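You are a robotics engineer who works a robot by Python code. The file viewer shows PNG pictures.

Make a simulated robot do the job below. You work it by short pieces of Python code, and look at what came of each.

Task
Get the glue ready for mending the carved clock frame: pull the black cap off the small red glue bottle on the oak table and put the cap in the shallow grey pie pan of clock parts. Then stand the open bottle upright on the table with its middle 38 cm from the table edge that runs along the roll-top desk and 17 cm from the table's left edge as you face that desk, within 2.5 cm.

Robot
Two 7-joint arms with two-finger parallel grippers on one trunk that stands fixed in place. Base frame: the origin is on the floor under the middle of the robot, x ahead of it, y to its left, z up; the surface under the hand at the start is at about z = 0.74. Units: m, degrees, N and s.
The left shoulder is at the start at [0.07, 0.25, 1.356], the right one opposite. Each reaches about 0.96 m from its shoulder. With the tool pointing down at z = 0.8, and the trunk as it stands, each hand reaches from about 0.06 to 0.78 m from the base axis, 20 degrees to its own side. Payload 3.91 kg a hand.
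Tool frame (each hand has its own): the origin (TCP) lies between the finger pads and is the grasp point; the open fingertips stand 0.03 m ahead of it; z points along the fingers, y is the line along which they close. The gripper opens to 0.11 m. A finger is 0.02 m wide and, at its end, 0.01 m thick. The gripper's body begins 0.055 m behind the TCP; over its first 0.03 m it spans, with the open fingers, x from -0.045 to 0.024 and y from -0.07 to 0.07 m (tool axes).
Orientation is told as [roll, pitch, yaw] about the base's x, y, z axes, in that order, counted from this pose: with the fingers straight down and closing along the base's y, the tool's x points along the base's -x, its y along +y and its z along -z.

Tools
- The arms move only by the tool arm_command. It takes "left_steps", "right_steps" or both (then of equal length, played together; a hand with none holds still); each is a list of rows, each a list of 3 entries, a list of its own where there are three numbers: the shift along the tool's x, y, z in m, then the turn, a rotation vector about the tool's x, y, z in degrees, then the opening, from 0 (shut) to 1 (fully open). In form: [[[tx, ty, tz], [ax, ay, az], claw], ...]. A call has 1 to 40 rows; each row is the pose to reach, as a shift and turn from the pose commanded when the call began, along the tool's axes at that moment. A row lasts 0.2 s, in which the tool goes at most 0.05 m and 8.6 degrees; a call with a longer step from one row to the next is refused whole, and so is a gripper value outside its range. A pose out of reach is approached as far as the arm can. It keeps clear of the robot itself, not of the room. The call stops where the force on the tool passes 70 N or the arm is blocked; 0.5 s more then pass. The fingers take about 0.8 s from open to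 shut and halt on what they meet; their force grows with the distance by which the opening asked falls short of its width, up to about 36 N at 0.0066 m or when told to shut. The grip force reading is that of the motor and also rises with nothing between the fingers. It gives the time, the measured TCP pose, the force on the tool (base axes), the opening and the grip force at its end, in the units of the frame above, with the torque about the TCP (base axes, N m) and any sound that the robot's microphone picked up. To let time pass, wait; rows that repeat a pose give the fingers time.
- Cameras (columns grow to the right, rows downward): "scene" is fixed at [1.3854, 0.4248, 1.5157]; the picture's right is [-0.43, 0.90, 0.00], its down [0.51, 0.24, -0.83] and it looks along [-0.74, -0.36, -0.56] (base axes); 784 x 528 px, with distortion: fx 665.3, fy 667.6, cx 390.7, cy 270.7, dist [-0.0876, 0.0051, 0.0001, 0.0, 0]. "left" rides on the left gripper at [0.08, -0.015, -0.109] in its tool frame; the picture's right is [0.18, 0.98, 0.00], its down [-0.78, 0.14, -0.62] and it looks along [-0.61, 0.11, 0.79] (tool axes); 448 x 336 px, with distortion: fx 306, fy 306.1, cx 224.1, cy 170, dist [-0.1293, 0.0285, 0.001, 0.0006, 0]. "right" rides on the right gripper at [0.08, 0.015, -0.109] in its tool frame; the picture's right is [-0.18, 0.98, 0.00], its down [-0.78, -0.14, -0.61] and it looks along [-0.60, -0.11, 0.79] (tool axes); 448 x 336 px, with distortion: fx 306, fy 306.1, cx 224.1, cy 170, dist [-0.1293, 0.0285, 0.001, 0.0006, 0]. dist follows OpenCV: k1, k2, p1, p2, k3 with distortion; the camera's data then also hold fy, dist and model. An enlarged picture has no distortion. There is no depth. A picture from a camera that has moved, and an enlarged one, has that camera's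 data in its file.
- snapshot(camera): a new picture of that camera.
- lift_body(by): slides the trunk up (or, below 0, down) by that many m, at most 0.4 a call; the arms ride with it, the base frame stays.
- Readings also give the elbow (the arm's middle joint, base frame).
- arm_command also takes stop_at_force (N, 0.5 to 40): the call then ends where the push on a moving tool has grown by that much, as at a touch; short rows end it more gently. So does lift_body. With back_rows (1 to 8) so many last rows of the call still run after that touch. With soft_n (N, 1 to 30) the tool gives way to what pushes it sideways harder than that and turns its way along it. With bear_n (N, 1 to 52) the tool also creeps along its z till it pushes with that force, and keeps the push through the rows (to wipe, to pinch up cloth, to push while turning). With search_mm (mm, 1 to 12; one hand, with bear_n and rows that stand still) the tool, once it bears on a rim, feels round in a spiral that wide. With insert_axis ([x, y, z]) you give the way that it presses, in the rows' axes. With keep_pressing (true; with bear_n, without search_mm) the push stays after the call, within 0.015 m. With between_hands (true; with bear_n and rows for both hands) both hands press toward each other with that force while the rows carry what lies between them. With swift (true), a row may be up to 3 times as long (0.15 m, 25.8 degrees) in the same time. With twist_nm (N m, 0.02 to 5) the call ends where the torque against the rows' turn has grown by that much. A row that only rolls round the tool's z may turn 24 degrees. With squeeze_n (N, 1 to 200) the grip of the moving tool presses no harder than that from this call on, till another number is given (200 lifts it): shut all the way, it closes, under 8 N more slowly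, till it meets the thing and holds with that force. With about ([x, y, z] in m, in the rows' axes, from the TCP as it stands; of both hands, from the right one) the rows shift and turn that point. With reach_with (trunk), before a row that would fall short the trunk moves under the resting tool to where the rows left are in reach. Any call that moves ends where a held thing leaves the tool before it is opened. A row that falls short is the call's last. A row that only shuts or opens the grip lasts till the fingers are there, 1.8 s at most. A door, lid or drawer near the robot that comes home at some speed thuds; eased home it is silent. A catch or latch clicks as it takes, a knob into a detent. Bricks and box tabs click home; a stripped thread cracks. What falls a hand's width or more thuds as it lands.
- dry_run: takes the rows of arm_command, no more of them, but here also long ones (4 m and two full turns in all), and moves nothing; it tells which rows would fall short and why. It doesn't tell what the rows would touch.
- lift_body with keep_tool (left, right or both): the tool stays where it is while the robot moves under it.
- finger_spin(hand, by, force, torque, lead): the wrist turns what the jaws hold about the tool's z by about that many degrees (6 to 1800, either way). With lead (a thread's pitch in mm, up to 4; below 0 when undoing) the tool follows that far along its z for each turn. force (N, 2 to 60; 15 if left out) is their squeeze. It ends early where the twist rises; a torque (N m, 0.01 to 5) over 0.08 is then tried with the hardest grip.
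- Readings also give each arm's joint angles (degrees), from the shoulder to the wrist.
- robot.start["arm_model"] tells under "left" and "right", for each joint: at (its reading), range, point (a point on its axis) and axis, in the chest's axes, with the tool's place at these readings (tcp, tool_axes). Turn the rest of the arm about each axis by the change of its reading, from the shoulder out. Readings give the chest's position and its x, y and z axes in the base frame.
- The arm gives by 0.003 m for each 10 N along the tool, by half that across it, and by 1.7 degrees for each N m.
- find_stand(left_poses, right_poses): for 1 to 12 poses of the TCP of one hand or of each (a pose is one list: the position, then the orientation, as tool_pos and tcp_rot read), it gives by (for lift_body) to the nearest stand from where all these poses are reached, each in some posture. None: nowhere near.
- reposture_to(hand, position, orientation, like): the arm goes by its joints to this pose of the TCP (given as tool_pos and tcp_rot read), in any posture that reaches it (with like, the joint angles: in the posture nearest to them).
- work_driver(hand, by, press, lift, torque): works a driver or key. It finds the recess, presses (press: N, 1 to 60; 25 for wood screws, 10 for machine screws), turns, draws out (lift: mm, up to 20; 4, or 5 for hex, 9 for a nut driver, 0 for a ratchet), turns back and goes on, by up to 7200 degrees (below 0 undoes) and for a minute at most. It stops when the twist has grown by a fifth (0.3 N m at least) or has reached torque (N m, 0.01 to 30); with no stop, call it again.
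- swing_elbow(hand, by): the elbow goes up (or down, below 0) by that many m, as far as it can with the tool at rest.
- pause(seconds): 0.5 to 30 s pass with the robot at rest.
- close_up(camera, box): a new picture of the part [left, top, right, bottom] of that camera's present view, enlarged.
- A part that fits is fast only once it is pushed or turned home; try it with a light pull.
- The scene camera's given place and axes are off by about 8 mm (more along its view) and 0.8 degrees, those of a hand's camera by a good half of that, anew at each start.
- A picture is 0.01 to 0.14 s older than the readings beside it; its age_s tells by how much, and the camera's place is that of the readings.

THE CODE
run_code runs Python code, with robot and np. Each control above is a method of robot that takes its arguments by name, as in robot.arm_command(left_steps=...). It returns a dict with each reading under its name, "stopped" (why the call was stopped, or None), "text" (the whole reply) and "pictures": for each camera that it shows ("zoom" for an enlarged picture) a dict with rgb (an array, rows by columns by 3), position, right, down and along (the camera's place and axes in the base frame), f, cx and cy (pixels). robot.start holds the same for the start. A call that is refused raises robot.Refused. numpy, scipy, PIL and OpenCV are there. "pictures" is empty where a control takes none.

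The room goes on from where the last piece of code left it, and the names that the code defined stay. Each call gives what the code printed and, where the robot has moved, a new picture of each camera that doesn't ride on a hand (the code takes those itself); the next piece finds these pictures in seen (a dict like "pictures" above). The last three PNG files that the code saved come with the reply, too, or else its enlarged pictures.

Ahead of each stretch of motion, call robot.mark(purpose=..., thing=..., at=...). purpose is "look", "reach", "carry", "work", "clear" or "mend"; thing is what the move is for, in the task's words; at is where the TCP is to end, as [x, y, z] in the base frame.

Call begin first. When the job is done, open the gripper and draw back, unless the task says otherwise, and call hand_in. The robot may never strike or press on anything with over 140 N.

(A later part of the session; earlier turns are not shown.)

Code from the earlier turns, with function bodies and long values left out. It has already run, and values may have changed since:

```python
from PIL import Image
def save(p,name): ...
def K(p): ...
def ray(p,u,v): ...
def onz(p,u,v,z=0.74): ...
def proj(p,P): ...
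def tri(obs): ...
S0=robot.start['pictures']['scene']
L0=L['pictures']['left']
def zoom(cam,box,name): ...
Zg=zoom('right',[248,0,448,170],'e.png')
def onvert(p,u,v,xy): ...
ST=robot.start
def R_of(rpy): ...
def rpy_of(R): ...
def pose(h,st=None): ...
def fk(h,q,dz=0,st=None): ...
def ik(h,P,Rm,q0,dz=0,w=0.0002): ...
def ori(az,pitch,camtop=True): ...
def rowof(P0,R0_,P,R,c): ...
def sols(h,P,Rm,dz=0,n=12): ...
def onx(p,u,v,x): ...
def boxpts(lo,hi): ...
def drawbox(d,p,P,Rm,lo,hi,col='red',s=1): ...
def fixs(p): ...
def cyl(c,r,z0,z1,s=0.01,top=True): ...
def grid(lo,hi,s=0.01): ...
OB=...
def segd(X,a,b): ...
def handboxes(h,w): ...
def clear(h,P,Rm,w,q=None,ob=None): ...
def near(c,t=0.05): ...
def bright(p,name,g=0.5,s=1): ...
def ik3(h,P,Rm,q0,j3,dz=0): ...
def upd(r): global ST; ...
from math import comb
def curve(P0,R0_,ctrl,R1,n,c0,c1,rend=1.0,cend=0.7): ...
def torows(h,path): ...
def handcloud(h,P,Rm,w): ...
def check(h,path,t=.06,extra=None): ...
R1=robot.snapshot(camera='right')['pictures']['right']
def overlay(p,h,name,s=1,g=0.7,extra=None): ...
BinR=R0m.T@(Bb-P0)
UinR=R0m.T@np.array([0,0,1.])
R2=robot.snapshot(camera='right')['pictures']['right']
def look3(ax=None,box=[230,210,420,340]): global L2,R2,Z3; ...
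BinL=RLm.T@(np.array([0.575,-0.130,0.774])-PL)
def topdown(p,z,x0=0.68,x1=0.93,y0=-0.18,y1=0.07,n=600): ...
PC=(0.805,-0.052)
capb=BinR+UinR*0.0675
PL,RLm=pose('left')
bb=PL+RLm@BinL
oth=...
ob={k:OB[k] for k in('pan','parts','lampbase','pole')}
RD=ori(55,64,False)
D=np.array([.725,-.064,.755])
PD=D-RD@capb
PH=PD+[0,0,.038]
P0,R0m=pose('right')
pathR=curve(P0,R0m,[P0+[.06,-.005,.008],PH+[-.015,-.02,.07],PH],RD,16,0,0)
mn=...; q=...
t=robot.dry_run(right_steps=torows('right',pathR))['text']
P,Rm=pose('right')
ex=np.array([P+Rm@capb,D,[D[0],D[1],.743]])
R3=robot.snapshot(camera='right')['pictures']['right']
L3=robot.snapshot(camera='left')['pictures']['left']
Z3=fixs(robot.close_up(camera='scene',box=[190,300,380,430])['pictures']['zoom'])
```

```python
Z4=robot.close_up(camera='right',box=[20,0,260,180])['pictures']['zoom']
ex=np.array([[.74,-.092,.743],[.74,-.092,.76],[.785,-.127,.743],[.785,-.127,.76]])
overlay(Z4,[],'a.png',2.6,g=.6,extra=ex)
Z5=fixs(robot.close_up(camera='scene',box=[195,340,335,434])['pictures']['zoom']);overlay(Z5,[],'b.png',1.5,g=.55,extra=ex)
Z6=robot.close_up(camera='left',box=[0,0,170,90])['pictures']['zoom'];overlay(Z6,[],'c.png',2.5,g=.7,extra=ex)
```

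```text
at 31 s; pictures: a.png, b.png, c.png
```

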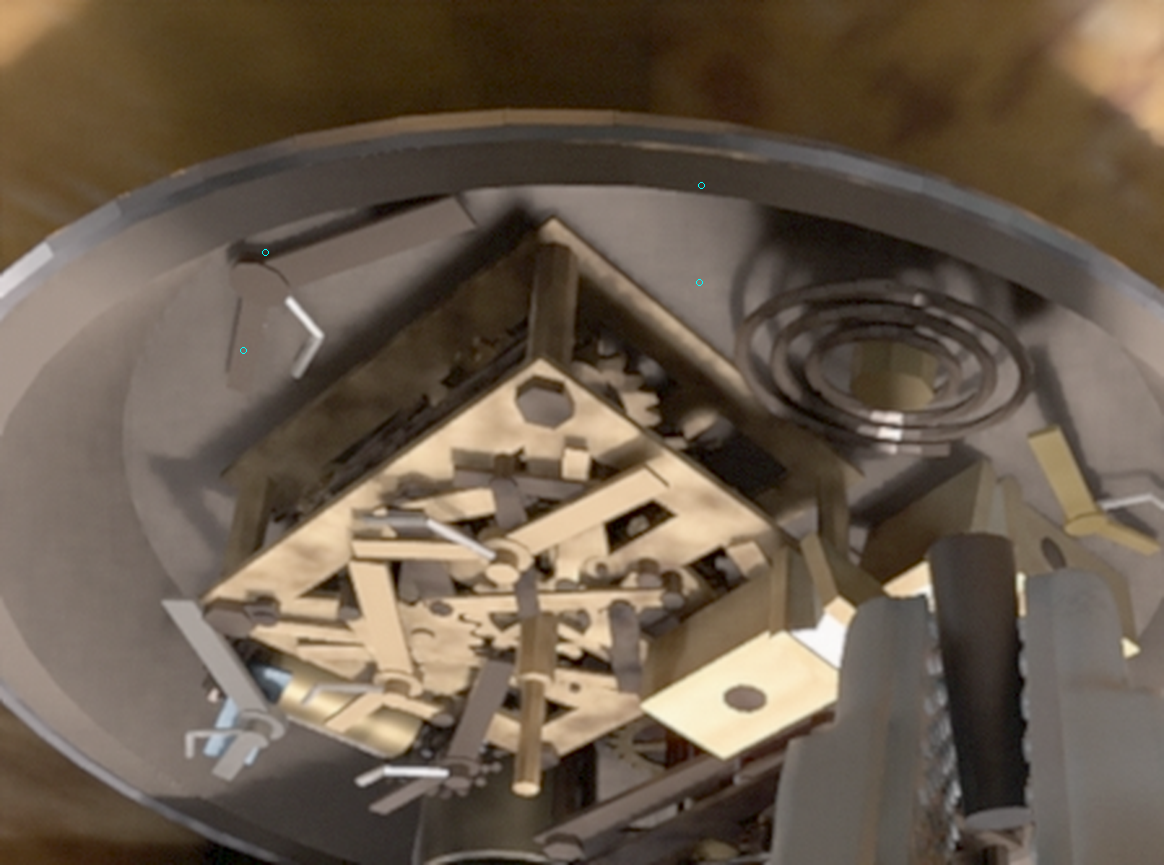

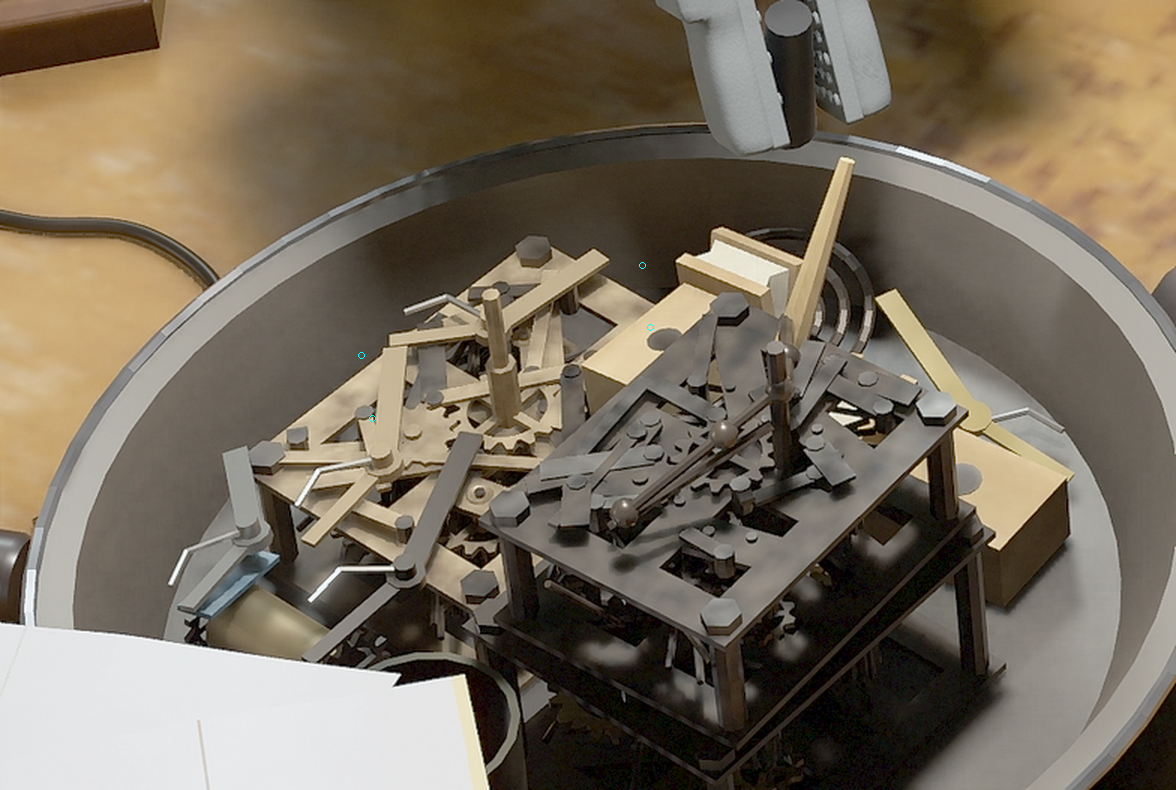

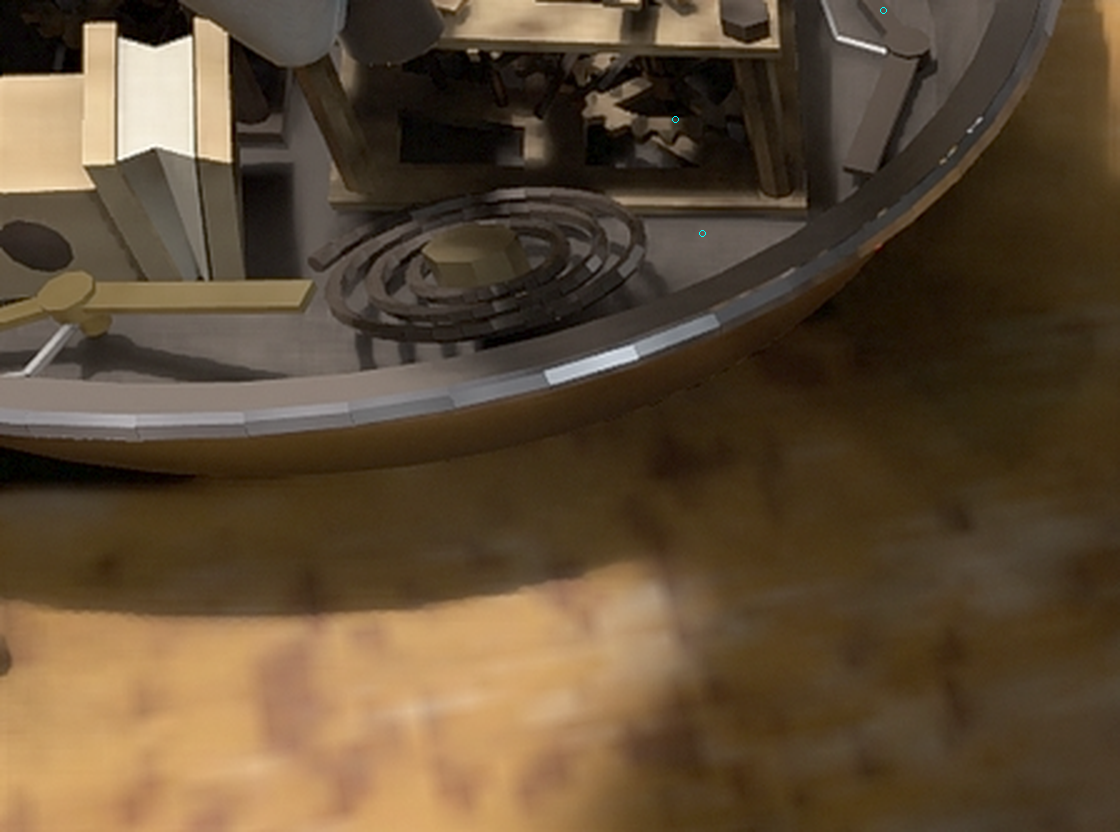

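```python
D=np.array([.733,-.093,.763]);PD=D-RD@capb
P0,R0m=pose('right')
pathR=curve(P0,R0m,[PD+[0,0,.02],PD],RD,10,0,0)
robot.mark(purpose='carry',thing='black cap (into the grey pie pan)',at=[float(v) for v in PD])
r=upd(robot.arm_command(right_steps=torows('right',pathR),stop_at_force=3))
P,Rm=pose('right');cb=P+Rm@capb;print(cb);ex=np.array([cb,[cb[0],cb[1],.75]])
Z4=robot.close_up(camera='right',box=[100,20,340,200])['pictures']['zoom'];overlay(Z4,[],'a.png',2.2,g=.6,extra=ex)
Z5=fixs(robot.close_up(camera='scene',box=[195,330,335,424])['pictures']['zoom']);overlay(Z5,[],'b.png',1.3,g=.55,extra=ex)
Z6=robot.close_up(camera='left',box=[0,0,170,90])['pictures']['zoom'];overlay(Z6,[],'c.png',2.2,g=.7,extra=ex)
```

```text
time_s: 33.8
left_tool_pos: [0.5659, -0.1248, 0.8033]
left_tcp_rot: [0.3, 64.8, 155.2]
left_wrist_force: [-0.4, 0.5, -0.3]
left_torque: [-0.02, -0.03, 0.0]
left_gripper_width: 0.0181
left_finger_force: 12.9
left_joint angles: [5.7, -7.0, -40.0, 82.9, 150.2, 30.6, 31.4]
left_elbow: [0.1242, 0.1879, 0.8934]
right_tool_pos: [0.7298, -0.096, 0.7976]
right_tcp_rot: [0.1, -26.2, 54.9]
right_wrist_force: [0.5, 0.8, 0.2]
right_torque: [0.0, 0.01, 0.05]
right_gripper_width: 0.01
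right_finger_force: 21.4
right_joint angles: [52.8, 19.3, -69.0, 58.8, 66.6, -53.2, -22.9]
right_elbow: [0.3799, -0.3647, 1.0617]
right joints allow a turn about the tool's z of: [230.0, -150.0]
trunk travel left (down, up): [-0.721, 0.219]
chest position: [0.0046, -0.0005, 1.2854]
chest axes: [[1.0, 0.0, -0.0035], [0.0, 1.0, 0.0009], [0.0035, -0.0009, 1.0]]
[ 0.7316 -0.0941  0.7619]
at 34 s; pictures: scene, a.png, b.png, c.png
```

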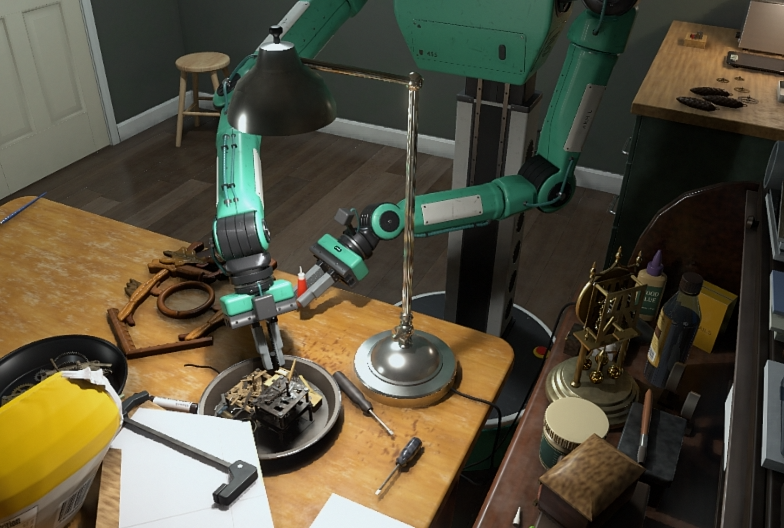

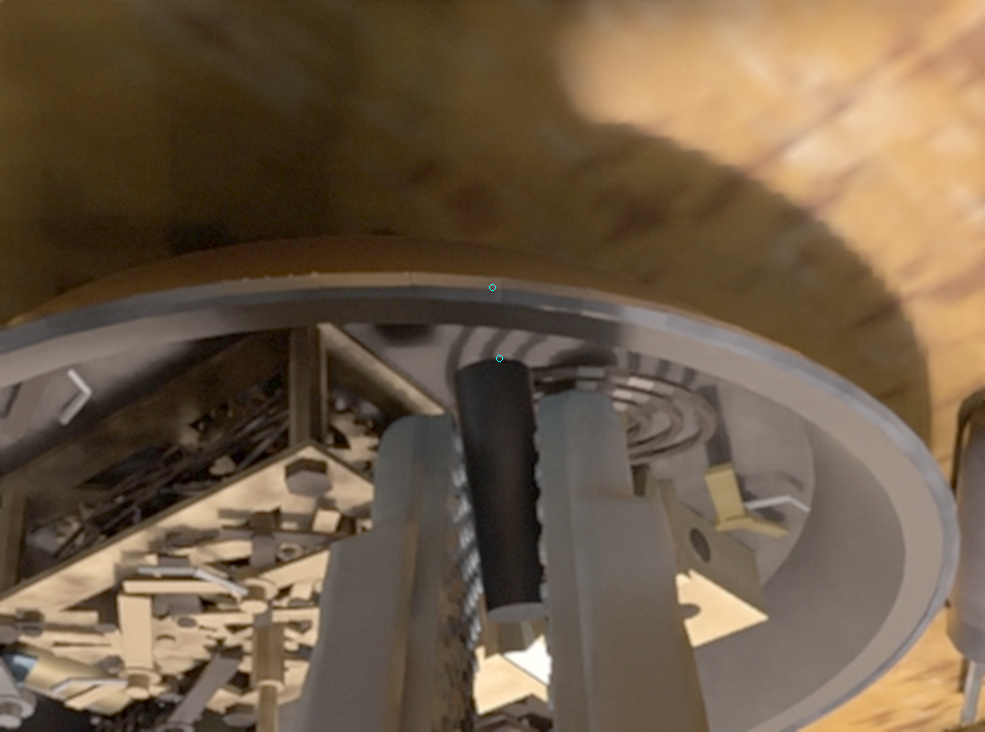

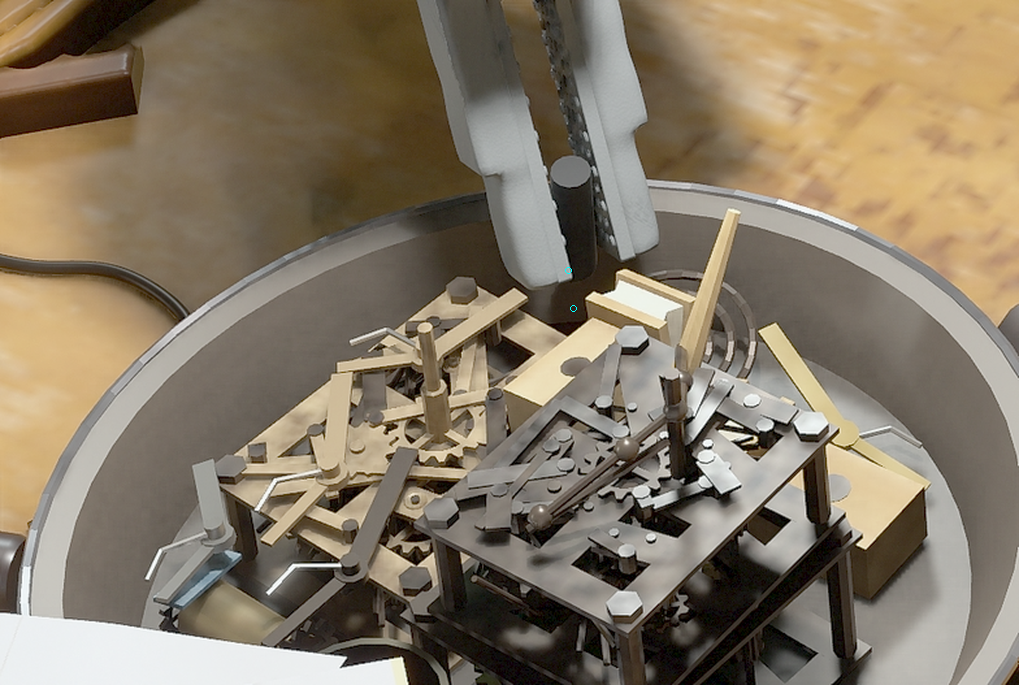

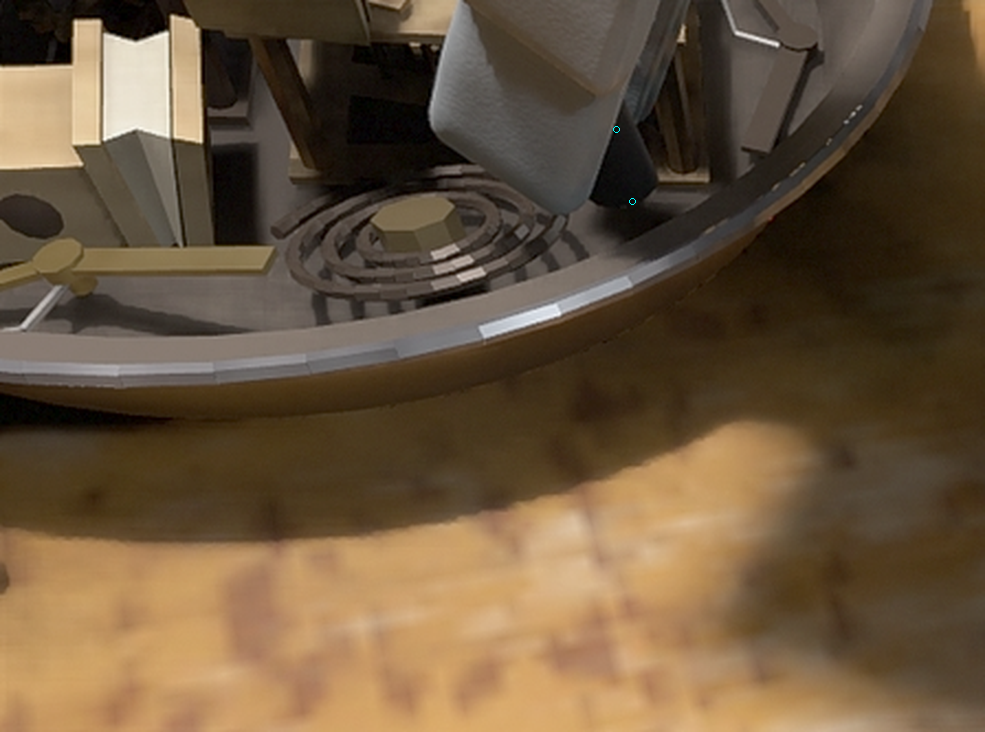

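```python
P0,R0m=pose('right')
path=[(P0+np.array([0.002,0.0005,-0.008])*t,R0m,0) for t in (.3,.65,1)]
r=upd(robot.arm_command(right_steps=torows('right',path),stop_at_force=2.5))
robot.mark(purpose='clear',thing='black cap',at=[float(v) for v in pose('right')[0]])
r=upd(robot.arm_command(right_steps=[[[0,0,0],[0,0,0],0.17]]))
def lookpan():
    Z4=robot.close_up(camera='right',box=[100,20,340,200])['pictures']['zoom'];overlay(Z4,[],'a.png',2.2,g=.6)
    Z5=fixs(robot.close_up(camera='scene',box=[195,330,335,424])['pictures']['zoom']);overlay(Z5,[],'b.png',1.3,g=.55)
    Z6=robot.close_up(camera='left',box=[0,0,170,90])['pictures']['zoom'];overlay(Z6,[],'c.png',2.2,g=.7)
lookpan()
```

```text
time_s: 34.9
left_tool_pos: [0.5659, -0.1247, 0.8033]
left_tcp_rot: [0.2, 64.9, 155.1]
left_wrist_force: [-0.2, 0.8, 0.0]
left_torque: [0.01, 0.0, 0.0]
left_gripper_width: 0.0181
left_finger_force: 13.6
left_joint angles: [5.7, -7.0, -40.0, 82.9, 150.2, 30.6, 31.4]
left_elbow: [0.1242, 0.1879, 0.8934]
right_tool_pos: [0.7319, -0.0949, 0.7905]
right_tcp_rot: [0.1, -26.2, 54.9]
right_wrist_force: [-0.6, 0.3, 0.6]
right_torque: [-0.01, 0.01, 0.02]
right_gripper_width: 0.01
right_finger_force: 21.6
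right_joint angles: [52.6, 18.4, -68.8, 56.9, 66.9, -52.6, -24.1]
right_elbow: [0.3811, -0.3605, 1.0566]
right joints allow a turn about the tool's z of: [230.0, -150.0]
trunk travel left (down, up): [-0.721, 0.219]
chest position: [0.0046, -0.0004, 1.2854]
chest axes: [[1.0, 0.0, -0.0035], [0.0, 1.0, 0.0008], [0.0035, -0.0008, 1.0]]
time_s: 35.5
left_tool_pos: [0.5659, -0.1247, 0.8032]
left_tcp_rot: [0.3, 64.9, 155.2]
left_wrist_force: [0.8, -0.2, -0.3]
left_mean force: [0.37, 0.02, -0.09]
left_torque: [-0.02, 0.02, -0.03]
left_gripper_width: 0.0181
left_finger_force: 13.8
left_joint angles: [5.7, -7.0, -40.0, 82.9, 150.2, 30.6, 31.4]
left_elbow: [0.1242, 0.1879, 0.8934]
right_tool_pos: [0.7315, -0.0948, 0.7901]
right_tcp_rot: [-0.2, -26.0, 55.2]
right_wrist_force: [0.7, -0.1, -0.5]
right_mean force: [0.35, 0.14, 0.47]
right_torque: [0.01, -0.02, 0.02]
right_gripper_width: 0.0181
right_finger_force: 0.1
right_joint angles: [52.6, 18.5, -69.1, 57.1, 66.3, -52.5, -23.6]
right_elbow: [0.3811, -0.3605, 1.0566]
right joints allow a turn about the tool's z of: [230.0, -150.0]
trunk travel left (down, up): [-0.721, 0.219]
chest position: [0.0046, -0.0005, 1.2854]
chest axes: [[1.0, 0.0, -0.0035], [0.0, 1.0, 0.0009], [0.0035, -0.0009, 1.0]]
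at 36 s; pictures: scene, a.png, b.png, c.png
```

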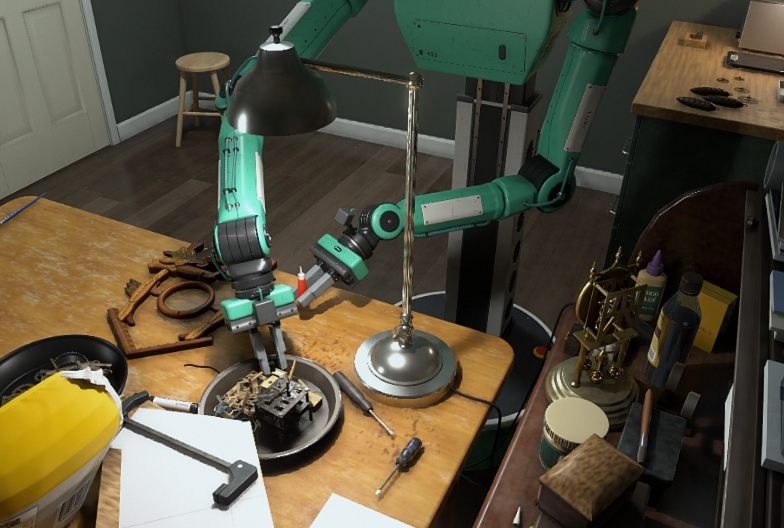

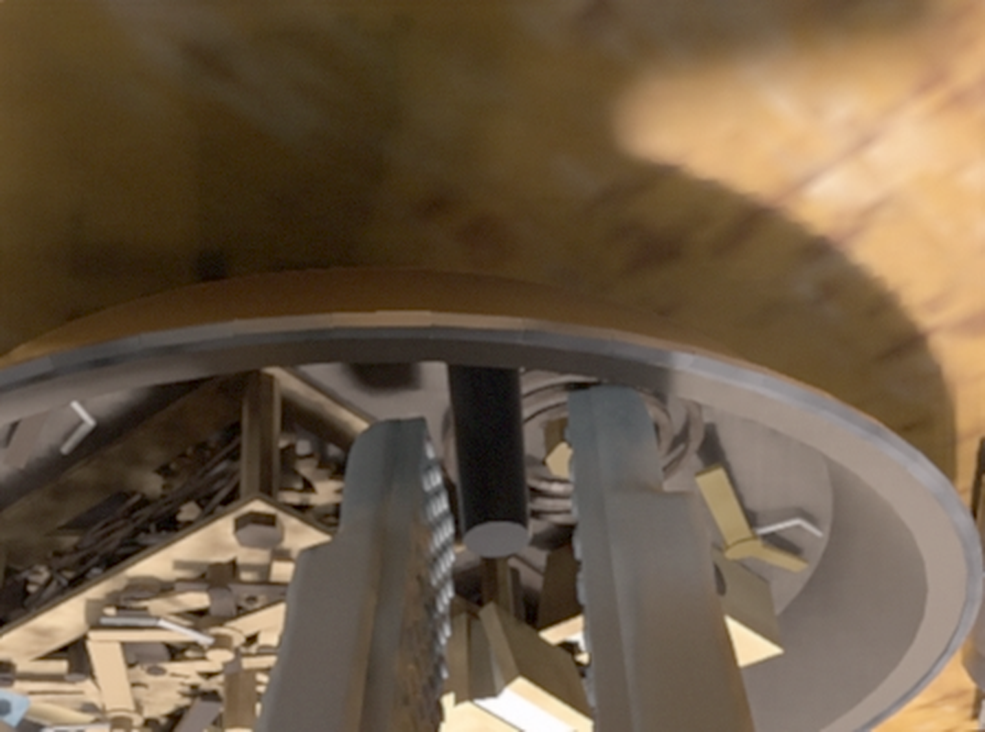

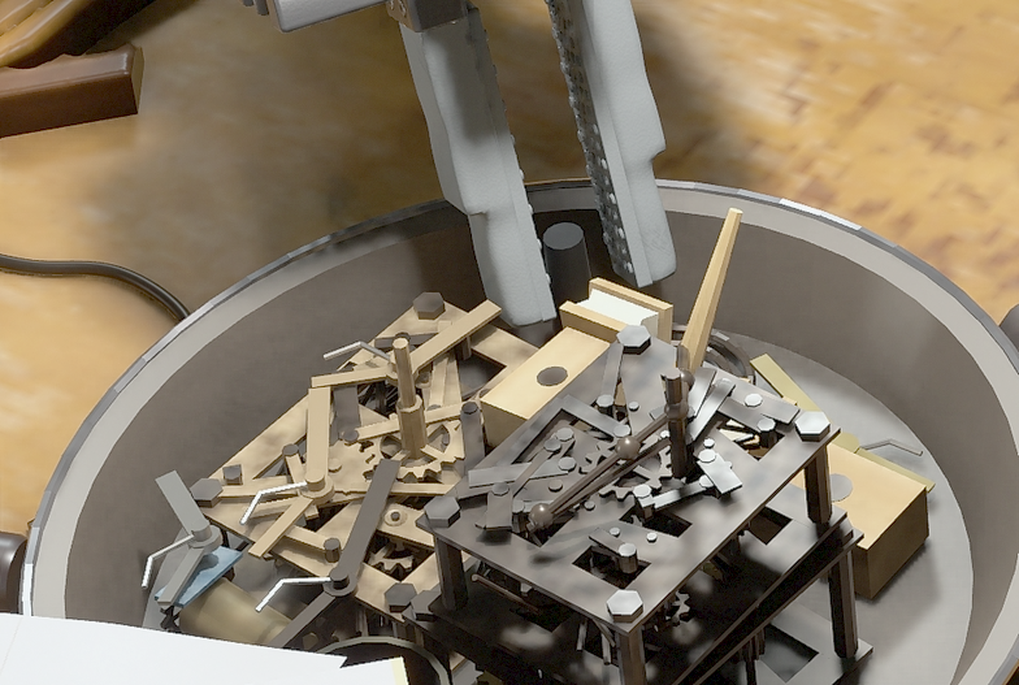

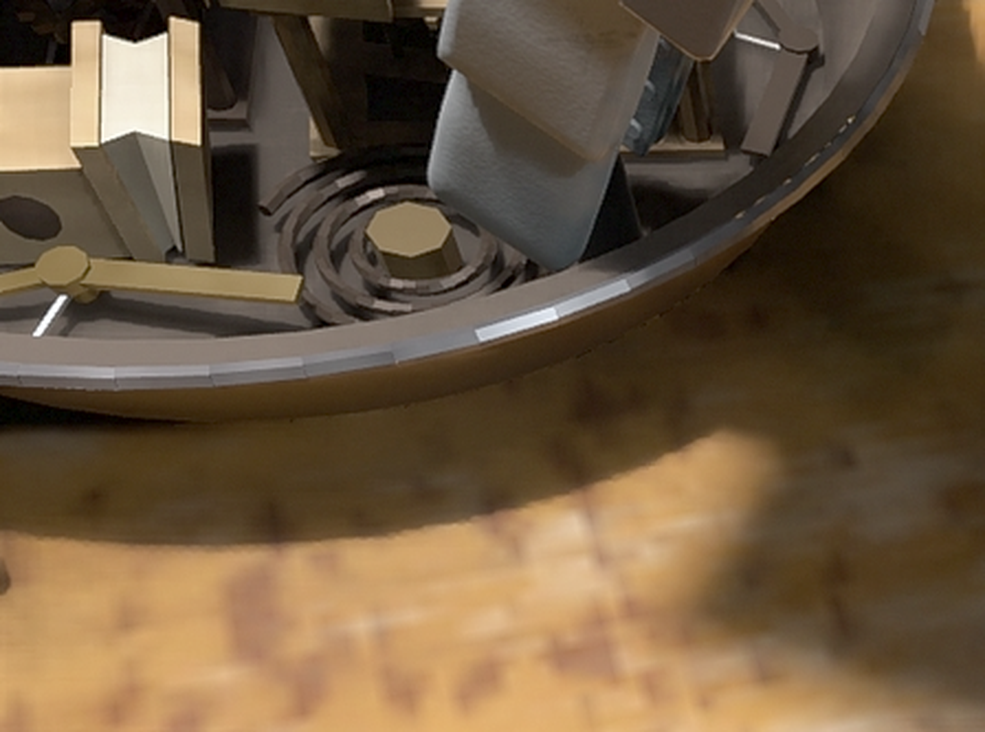

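```python
P0,R0m=pose('right')
up=[(P0+[0,0,h],R0m,0.17) for h in (.002,.005,.009,.014,.021,.03)]
PE=np.array([0.70,-0.27,0.96]);pts=[up[-1][0],up[-1][0]+[0,0,.07],np.array([.72,-.17,.95]),PE]
rest=[]
for i in range(1,13):
    t=i/12;s=0.6*t+1.8*t**2-1.4*t**3
    rest.append((sum(comb(3,k)*s**k*(1-s)**(3-k)*pts[k] for k in range(4)),R0m,0.17+0.83*float(np.clip((t-.35)/.55,0,1))))
path=up+rest
q=np.array(ST['right_joint angles'])
for P,Rm,c in path[5:]:
    q,e=ik('right',P,Rm,q);cl=clear('right',P,Rm,c*.11,q,ob);assert min(v[1] for v in cl.values())>0.008,(P,cl)
robot.mark(purpose='clear',thing='black cap in the pie pan',at=[float(v) for v in PE])
r=upd(robot.arm_command(right_steps=torows('right',path)))
Z5=fixs(robot.close_up(camera='scene',box=[195,330,335,424])['pictures']['zoom']);overlay(Z5,[],'b.png',1.3,g=.55)
Z6=robot.close_up(camera='left',box=[0,0,170,90])['pictures']['zoom'];overlay(Z6,[],'c.png',2.2,g=.7)
R4=robot.snapshot(camera='right')['pictures']['right'];overlay(R4,[],'a.png',2)
```

```text
time_s: 39.6
left_tool_pos: [0.5659, -0.1249, 0.8033]
left_tcp_rot: [0.3, 64.9, 155.1]
left_wrist_force: [0.7, 0.4, 0.5]
left_torque: [-0.02, 0.02, 0.0]
left_gripper_width: 0.0181
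left_finger_force: 12.9
left_joint angles: [5.7, -6.9, -39.9, 82.8, 150.2, 30.5, 31.5]
left_elbow: [0.1255, 0.19, 0.8965]
right_tool_pos: [0.7003, -0.2689, 0.959]
right_tcp_rot: [0.1, -26.0, 54.7]
right_wrist_force: [0.9, 0.0, -0.3]
right_torque: [-0.01, 0.02, 0.01]
right_gripper_width: 0.11
right_finger_force: 0.1
right_joint angles: [57.2, 44.5, -61.4, 82.7, 77.5, -67.0, -24.7]
right_elbow: [0.3236, -0.5191, 1.1333]
right joints allow a turn about the tool's z of: [200.0, -140.0]
trunk travel left (down, up): [-0.721, 0.219]
chest position: [0.0041, -0.0018, 1.2868]
chest axes: [[1.0, 0.0, -0.0033], [0.0, 1.0, 0.0016], [0.0033, -0.0016, 1.0]]
at 40 s; pictures: scene, b.png, c.png, a.png
```

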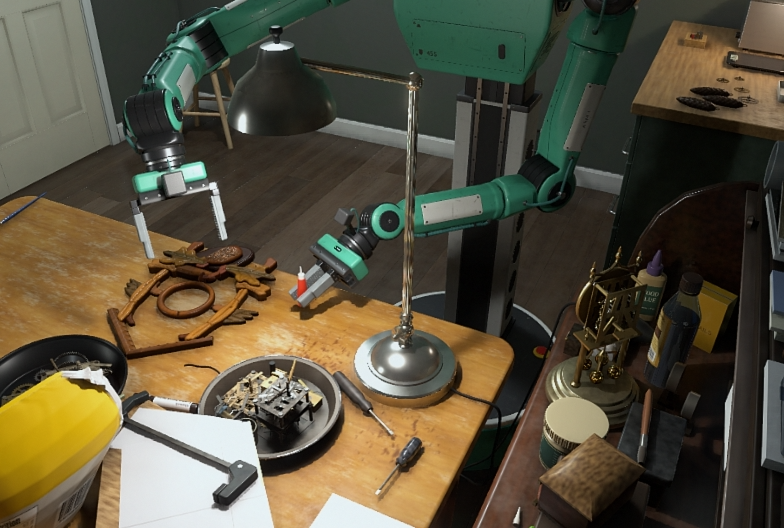

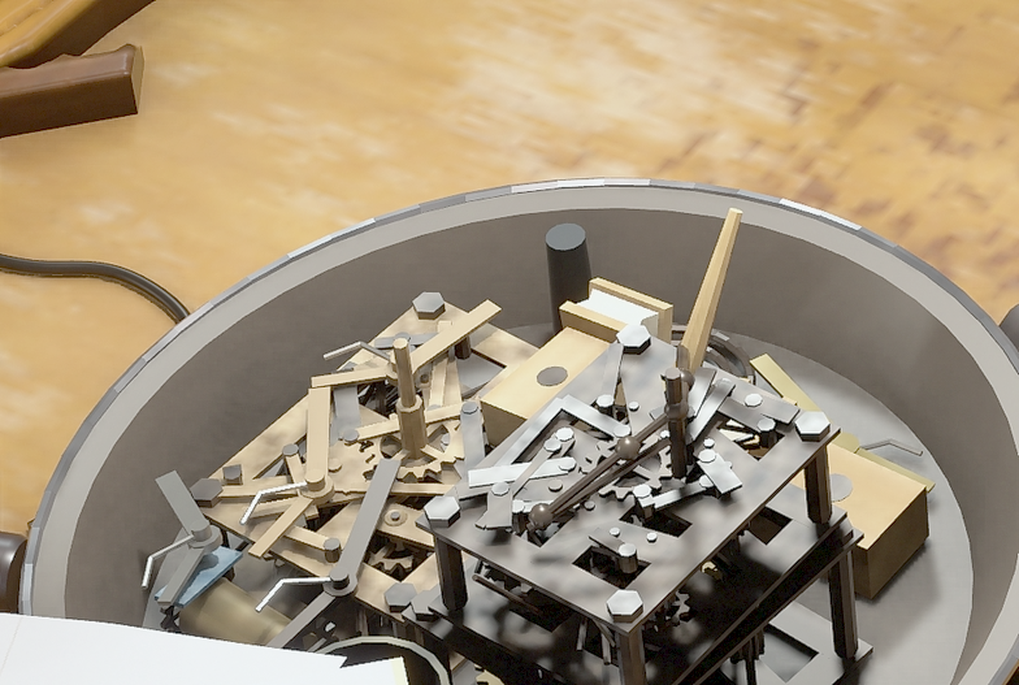

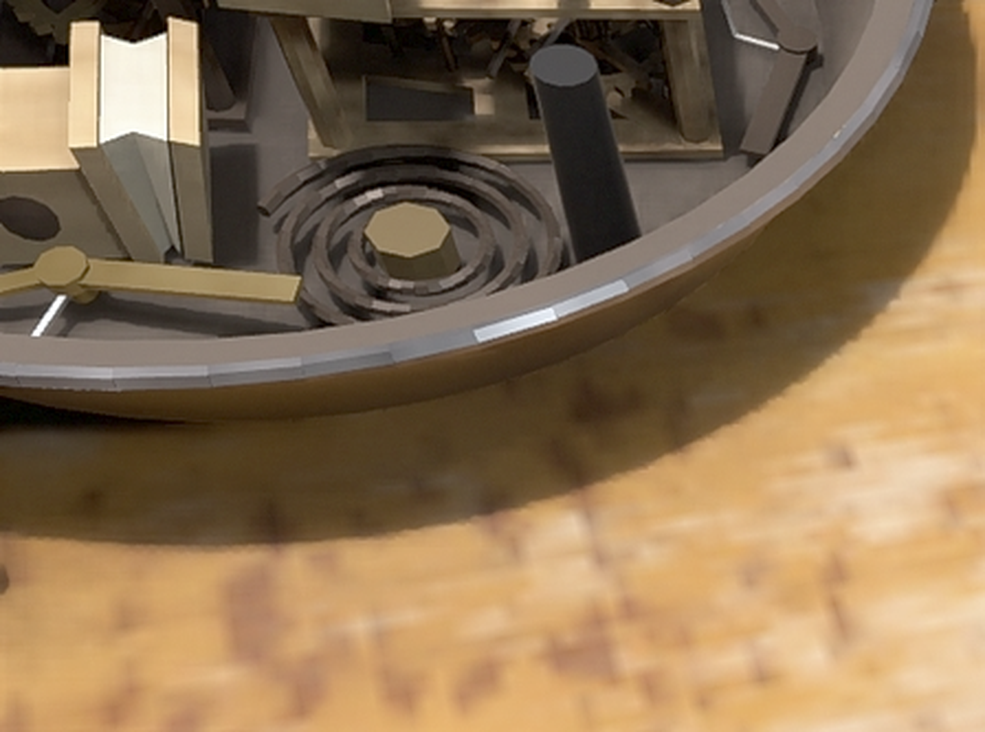

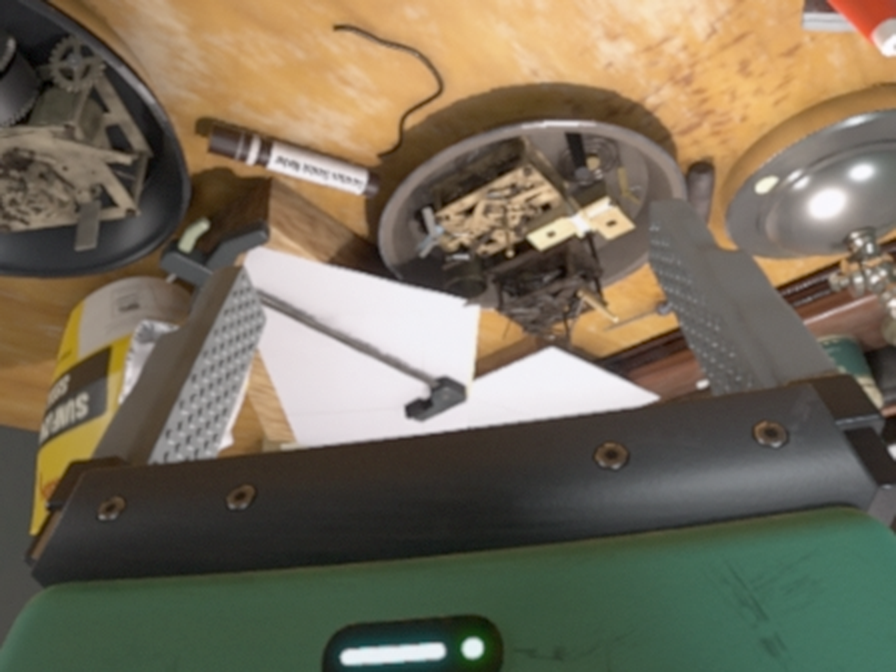

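```python
def edges(box,name,xe=0.458,ye=0.253,s=1.5):
    p=fixs(robot.close_up(camera='scene',box=box)['pictures']['zoom'])
    ex=np.array([[xe,y,.74] for y in np.arange(-.7,.22,.04)]+[[x,ye,.74] for x in np.arange(.5,.9,.04)]+[[xe+.17,ye-.38,.74]])
    overlay(p,[],name,s,g=.8,extra=ex);return p
E1=edges([260,240,530,400],'a.png');E2=edges([380,320,600,528],'b.png')
ex=np.array([[.458,y,.74] for y in np.arange(-.02,.22,.04)]+[[x,.253,.74] for x in np.arange(.5,.9,.04)])
overlay(L0,[],'c1.png',1.5,extra=ex);overlay(R1,[],'c2.png',1.5,extra=ex[6:])
im=Image.new('RGB',(1344,504));im.paste(Image.open('c1.png'),(0,0));im.paste(Image.open('c2.png'),(672,0))
import os;os.remove('c1.png');os.remove('c2.png');im.save('c.png')
```

```text
at 40 s; pictures: a.png, b.png, c.png
```

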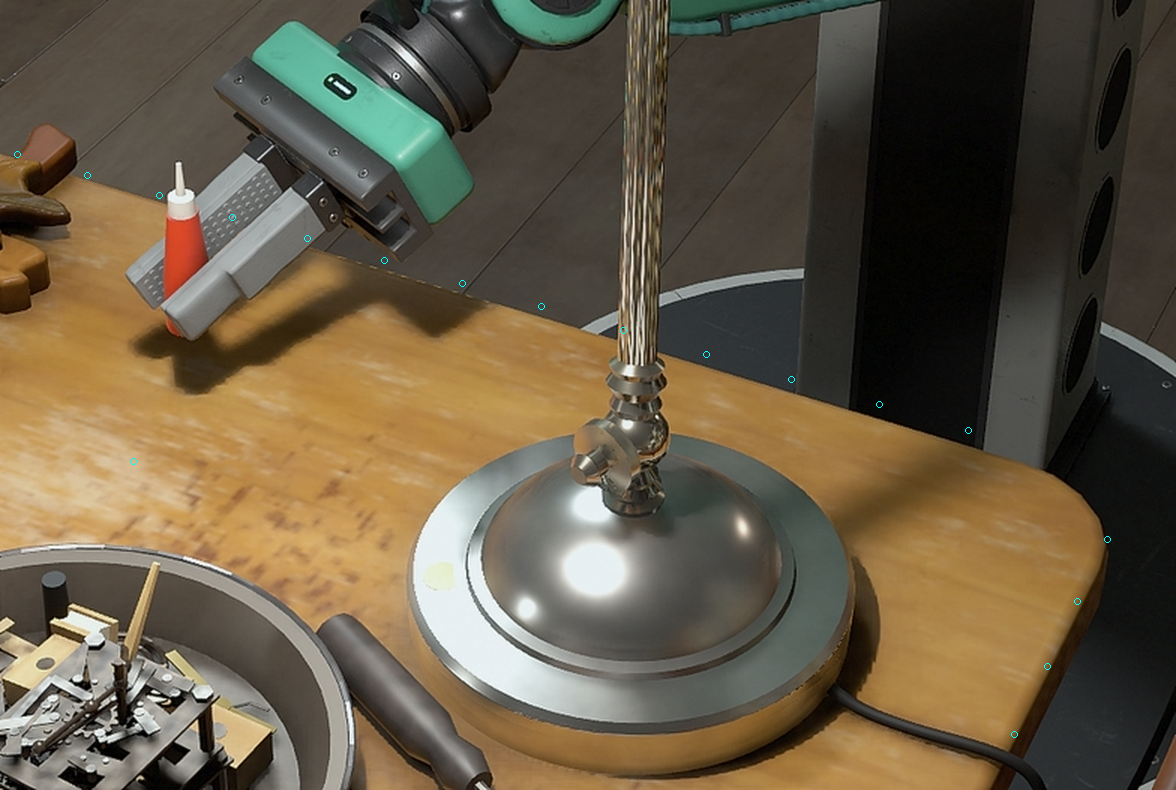

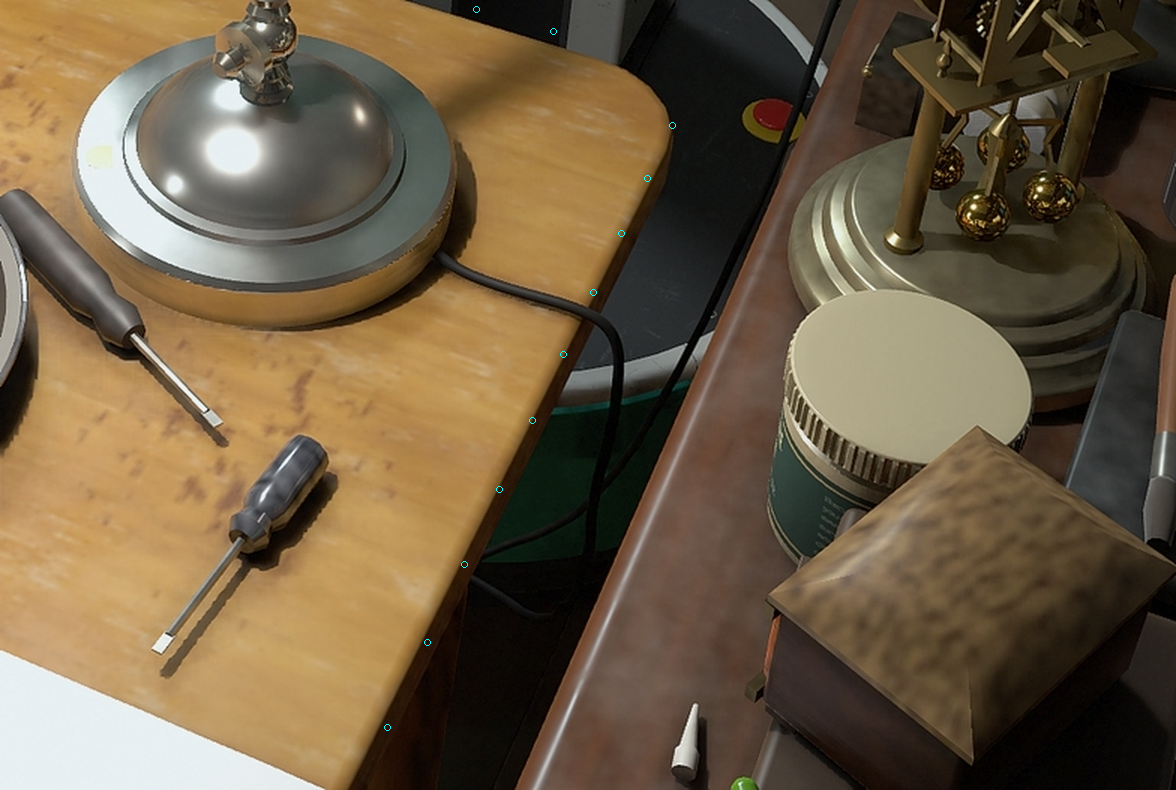

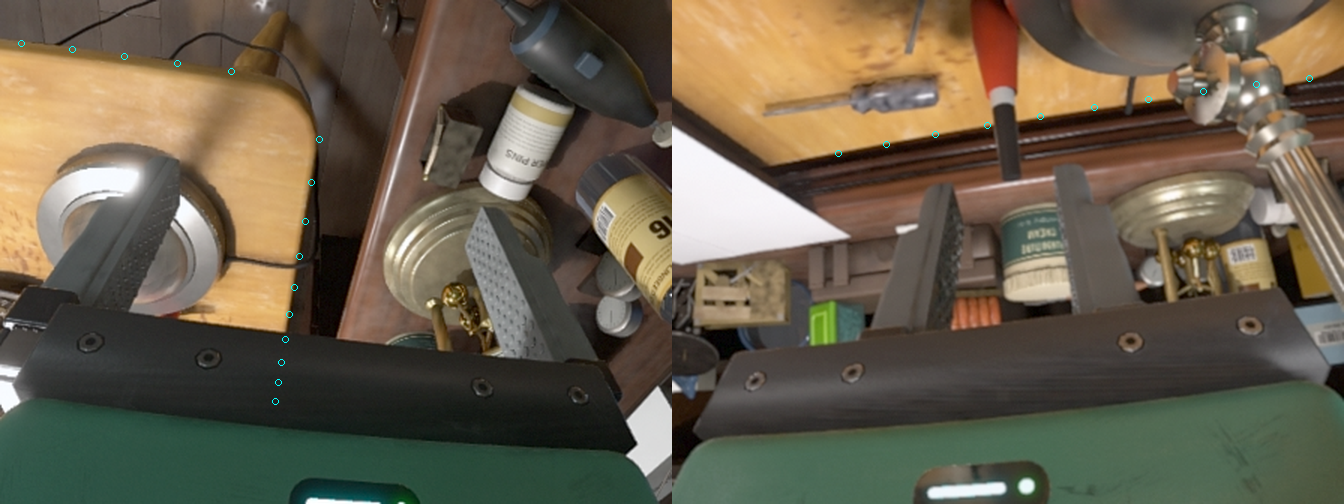

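```python
T=np.array([0.632,-0.128,0.7385])
P0,R0m=pose('left');PT=T-R0m@BinL
path=curve(P0,R0m,[PT+[-.012,0,.036],PT+[0,0,.018],PT+[0,0,.003]],R0m,12,0,0)+[(PT+[0,0,h],R0m,0) for h in (.002,.001,0,-.001,-.002,-.003)]
print(robot.dry_run(left_steps=torows('left',path))['text'],near(clear('left',PT,R0m,.04,None,{k:OB[k] for k in('table','pan','lampbase','pole')}),.1))
robot.mark(purpose='carry',thing='open glue bottle',at=[float(v) for v in PT])
r=upd(robot.arm_command(left_steps=torows('left',path),stop_at_force=2.0))
P,Rm=pose('left');bb=P+Rm@BinL;print(bb);ex=np.array([bb+[0,0,t] for t in (0,.06,.087)])
L5=robot.close_up(camera='left',box=[90,30,350,225])['pictures']['zoom'];overlay(L5,[],'a.png',2,g=1)
Z7=fixs(robot.close_up(camera='scene',box=[235,270,365,358])['pictures']['zoom']);overlay(Z7,[],'b.png',1.3,g=.9,extra=ex)
R5=robot.snapshot(camera='right')['pictures']['right'];overlay(R5,[],'c.png',2,extra=ex)
```

```text
every row is in reach {'table': ('f1', 0.006), 'pan': ('f2', 0.042), 'lampbase': ('body', 0.053)}
time_s: 44.7
left_tool_pos: [0.6217, -0.1212, 0.7669]
left_tcp_rot: [0.2, 64.9, 155.3]
left_wrist_force: [0.5, 0.1, 1.2]
left_torque: [0.01, -0.01, -0.01]
left_gripper_width: 0.0181
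left_finger_force: 13.1
left_joint angles: [13.9, -7.7, -39.3, 68.8, 148.7, 23.8, 38.2]
left_elbow: [0.1789, 0.1828, 0.9076]
right_tool_pos: [0.7, -0.2703, 0.9577]
right_tcp_rot: [0.1, -26.0, 54.8]
right_wrist_force: [0.5, 0.0, -1.2]
right_torque: [0.01, -0.01, 0.0]
right_gripper_width: 0.11
right_finger_force: 0.1
right_joint angles: [57.3, 44.5, -61.4, 82.6, 77.5, -67.1, -24.8]
right_elbow: [0.3254, -0.5187, 1.1308]
left joints allow a turn about the tool's z of: [290.0, 0.0]
trunk travel left (down, up): [-0.721, 0.219]
chest position: [0.0048, -0.0032, 1.2858]
chest axes: [[1.0, 0.0, -0.0035], [0.0, 1.0, 0.0017], [0.0035, -0.0017, 1.0]]
stopped in row 18 (left hand): the force on the tool changed by as much as was asked; the commanded pose now lies on the row's line, as far along as the tool got
[ 0.6312 -0.1262  0.7375]
at 45 s; pictures: scene, a.png, b.png, c.png
```

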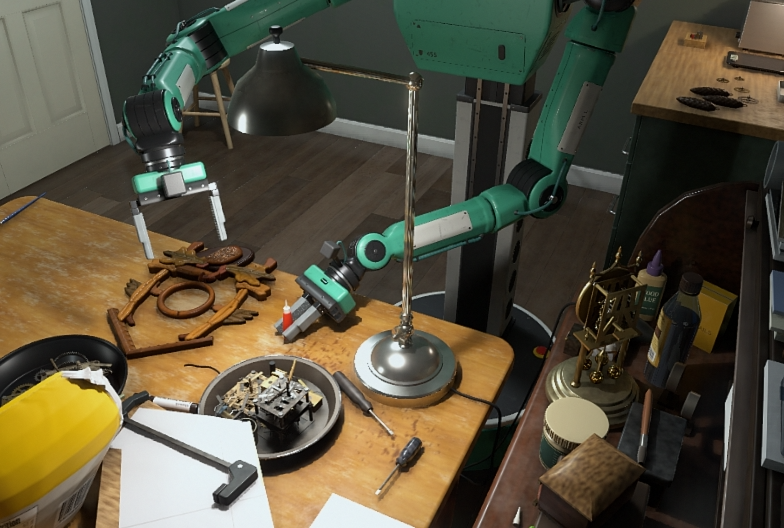

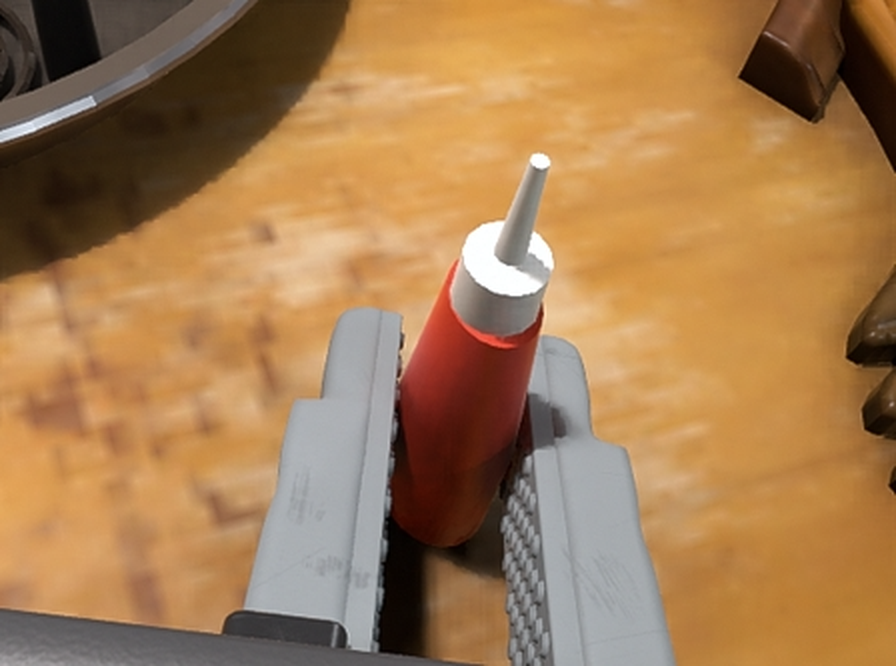

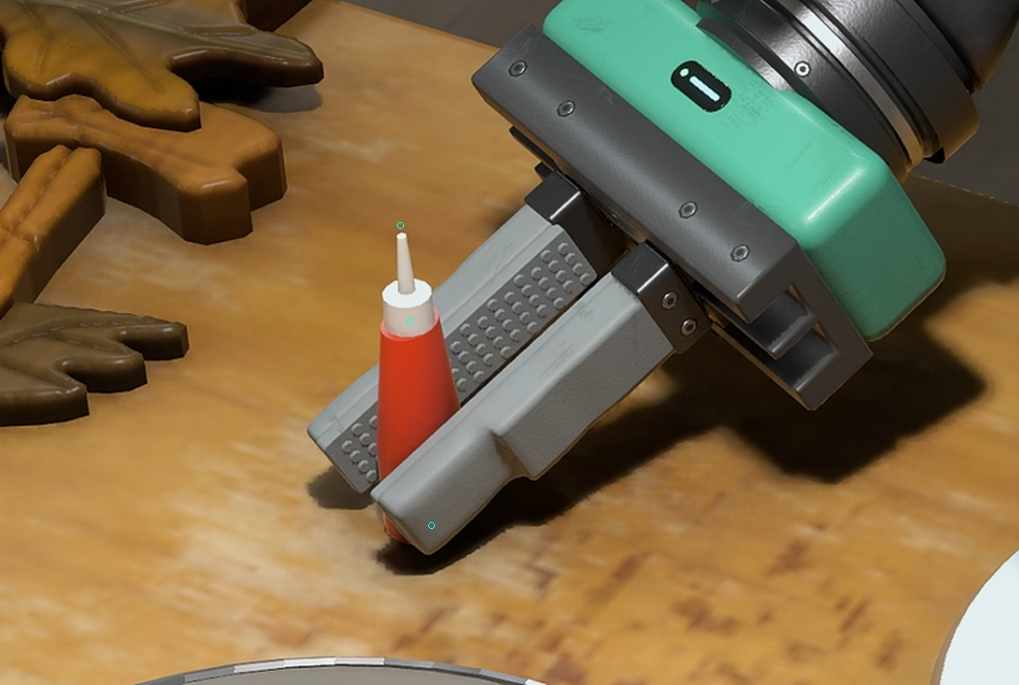

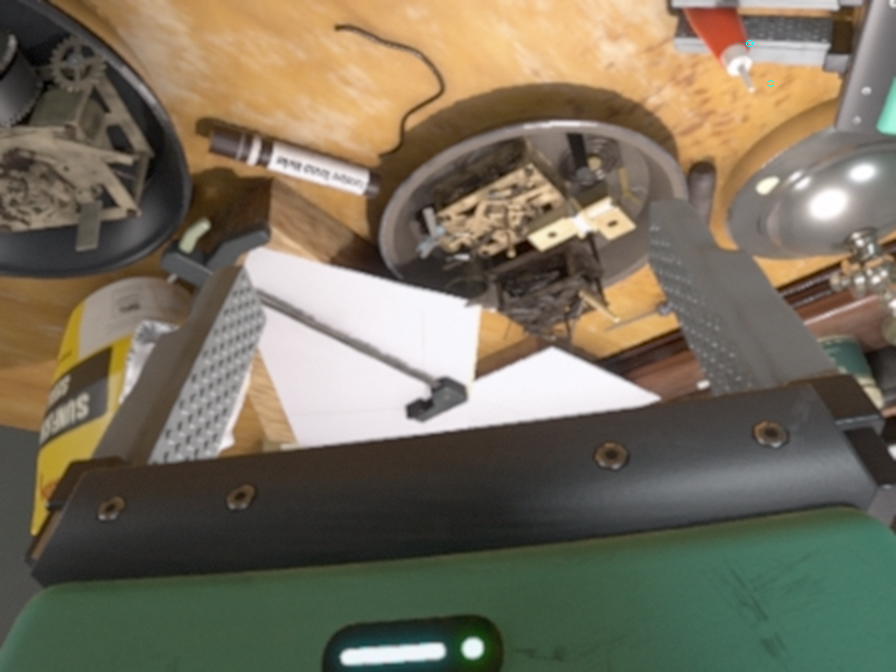

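```python
P0,R0m=pose('left');PE=P0-0.115*R0m[:,2]+[0,0,.03]
path=[(P0,R0m,c) for c in (0.2,0.27,0.38)]+curve(P0,R0m,[P0-0.07*R0m[:,2],PE],R0m,11,0.42,1.0,cend=0.85)
robot.mark(purpose='clear',thing='open glue bottle',at=[float(v) for v in PE])
r=upd(robot.arm_command(left_steps=torows('left',path)))
L6=robot.snapshot(camera='left')['pictures']['left'];overlay(L6,[],'a.png',2,g=1)
E3=edges([200,240,530,462],'b.png',xe=.462,ye=.252,s=1.8)
d=np.abs(robot.snapshot(camera='scene')['pictures']['scene']['rgb'].astype(int)-S0['rgb'].astype(int)).sum(2)
Image.fromarray(np.clip(d*1.5,0,255).astype(np.uint8)).resize((1176,792)).save('c.png')
```

```text
time_s: 48.0
left_tool_pos: [0.5267, -0.0798, 0.846]
left_tcp_rot: [-0.1, 64.8, 155.0]
left_wrist_force: [-0.3, -0.5, -0.2]
left_torque: [0.03, -0.02, 0.03]
left_gripper_width: 0.1076
left_finger_force: 0.0
left_joint angles: [3.3, 2.6, -44.5, 99.1, 155.2, 39.7, 31.9]
left_elbow: [0.1055, 0.2551, 0.8851]
right_tool_pos: [0.7, -0.2704, 0.9578]
right_tcp_rot: [0.1, -26.0, 54.8]
right_wrist_force: [-0.2, -0.4, 0.5]
right_torque: [0.0, -0.01, -0.01]
right_gripper_width: 0.11
right_finger_force: 0.0
right_joint angles: [57.3, 44.5, -61.4, 82.5, 77.6, -67.1, -24.9]
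right_elbow: [0.3254, -0.5187, 1.1308]
left joints allow a turn about the tool's z of: [280.0, -40.0]
trunk travel left (down, up): [-0.721, 0.219]
chest position: [0.0044, -0.0028, 1.2858]
chest axes: [[1.0, 0.0, -0.0032], [0.0, 1.0, 0.0014], [0.0032, -0.0014, 1.0]]
at 48 s; pictures: scene, a.png, b.png, c.png
```

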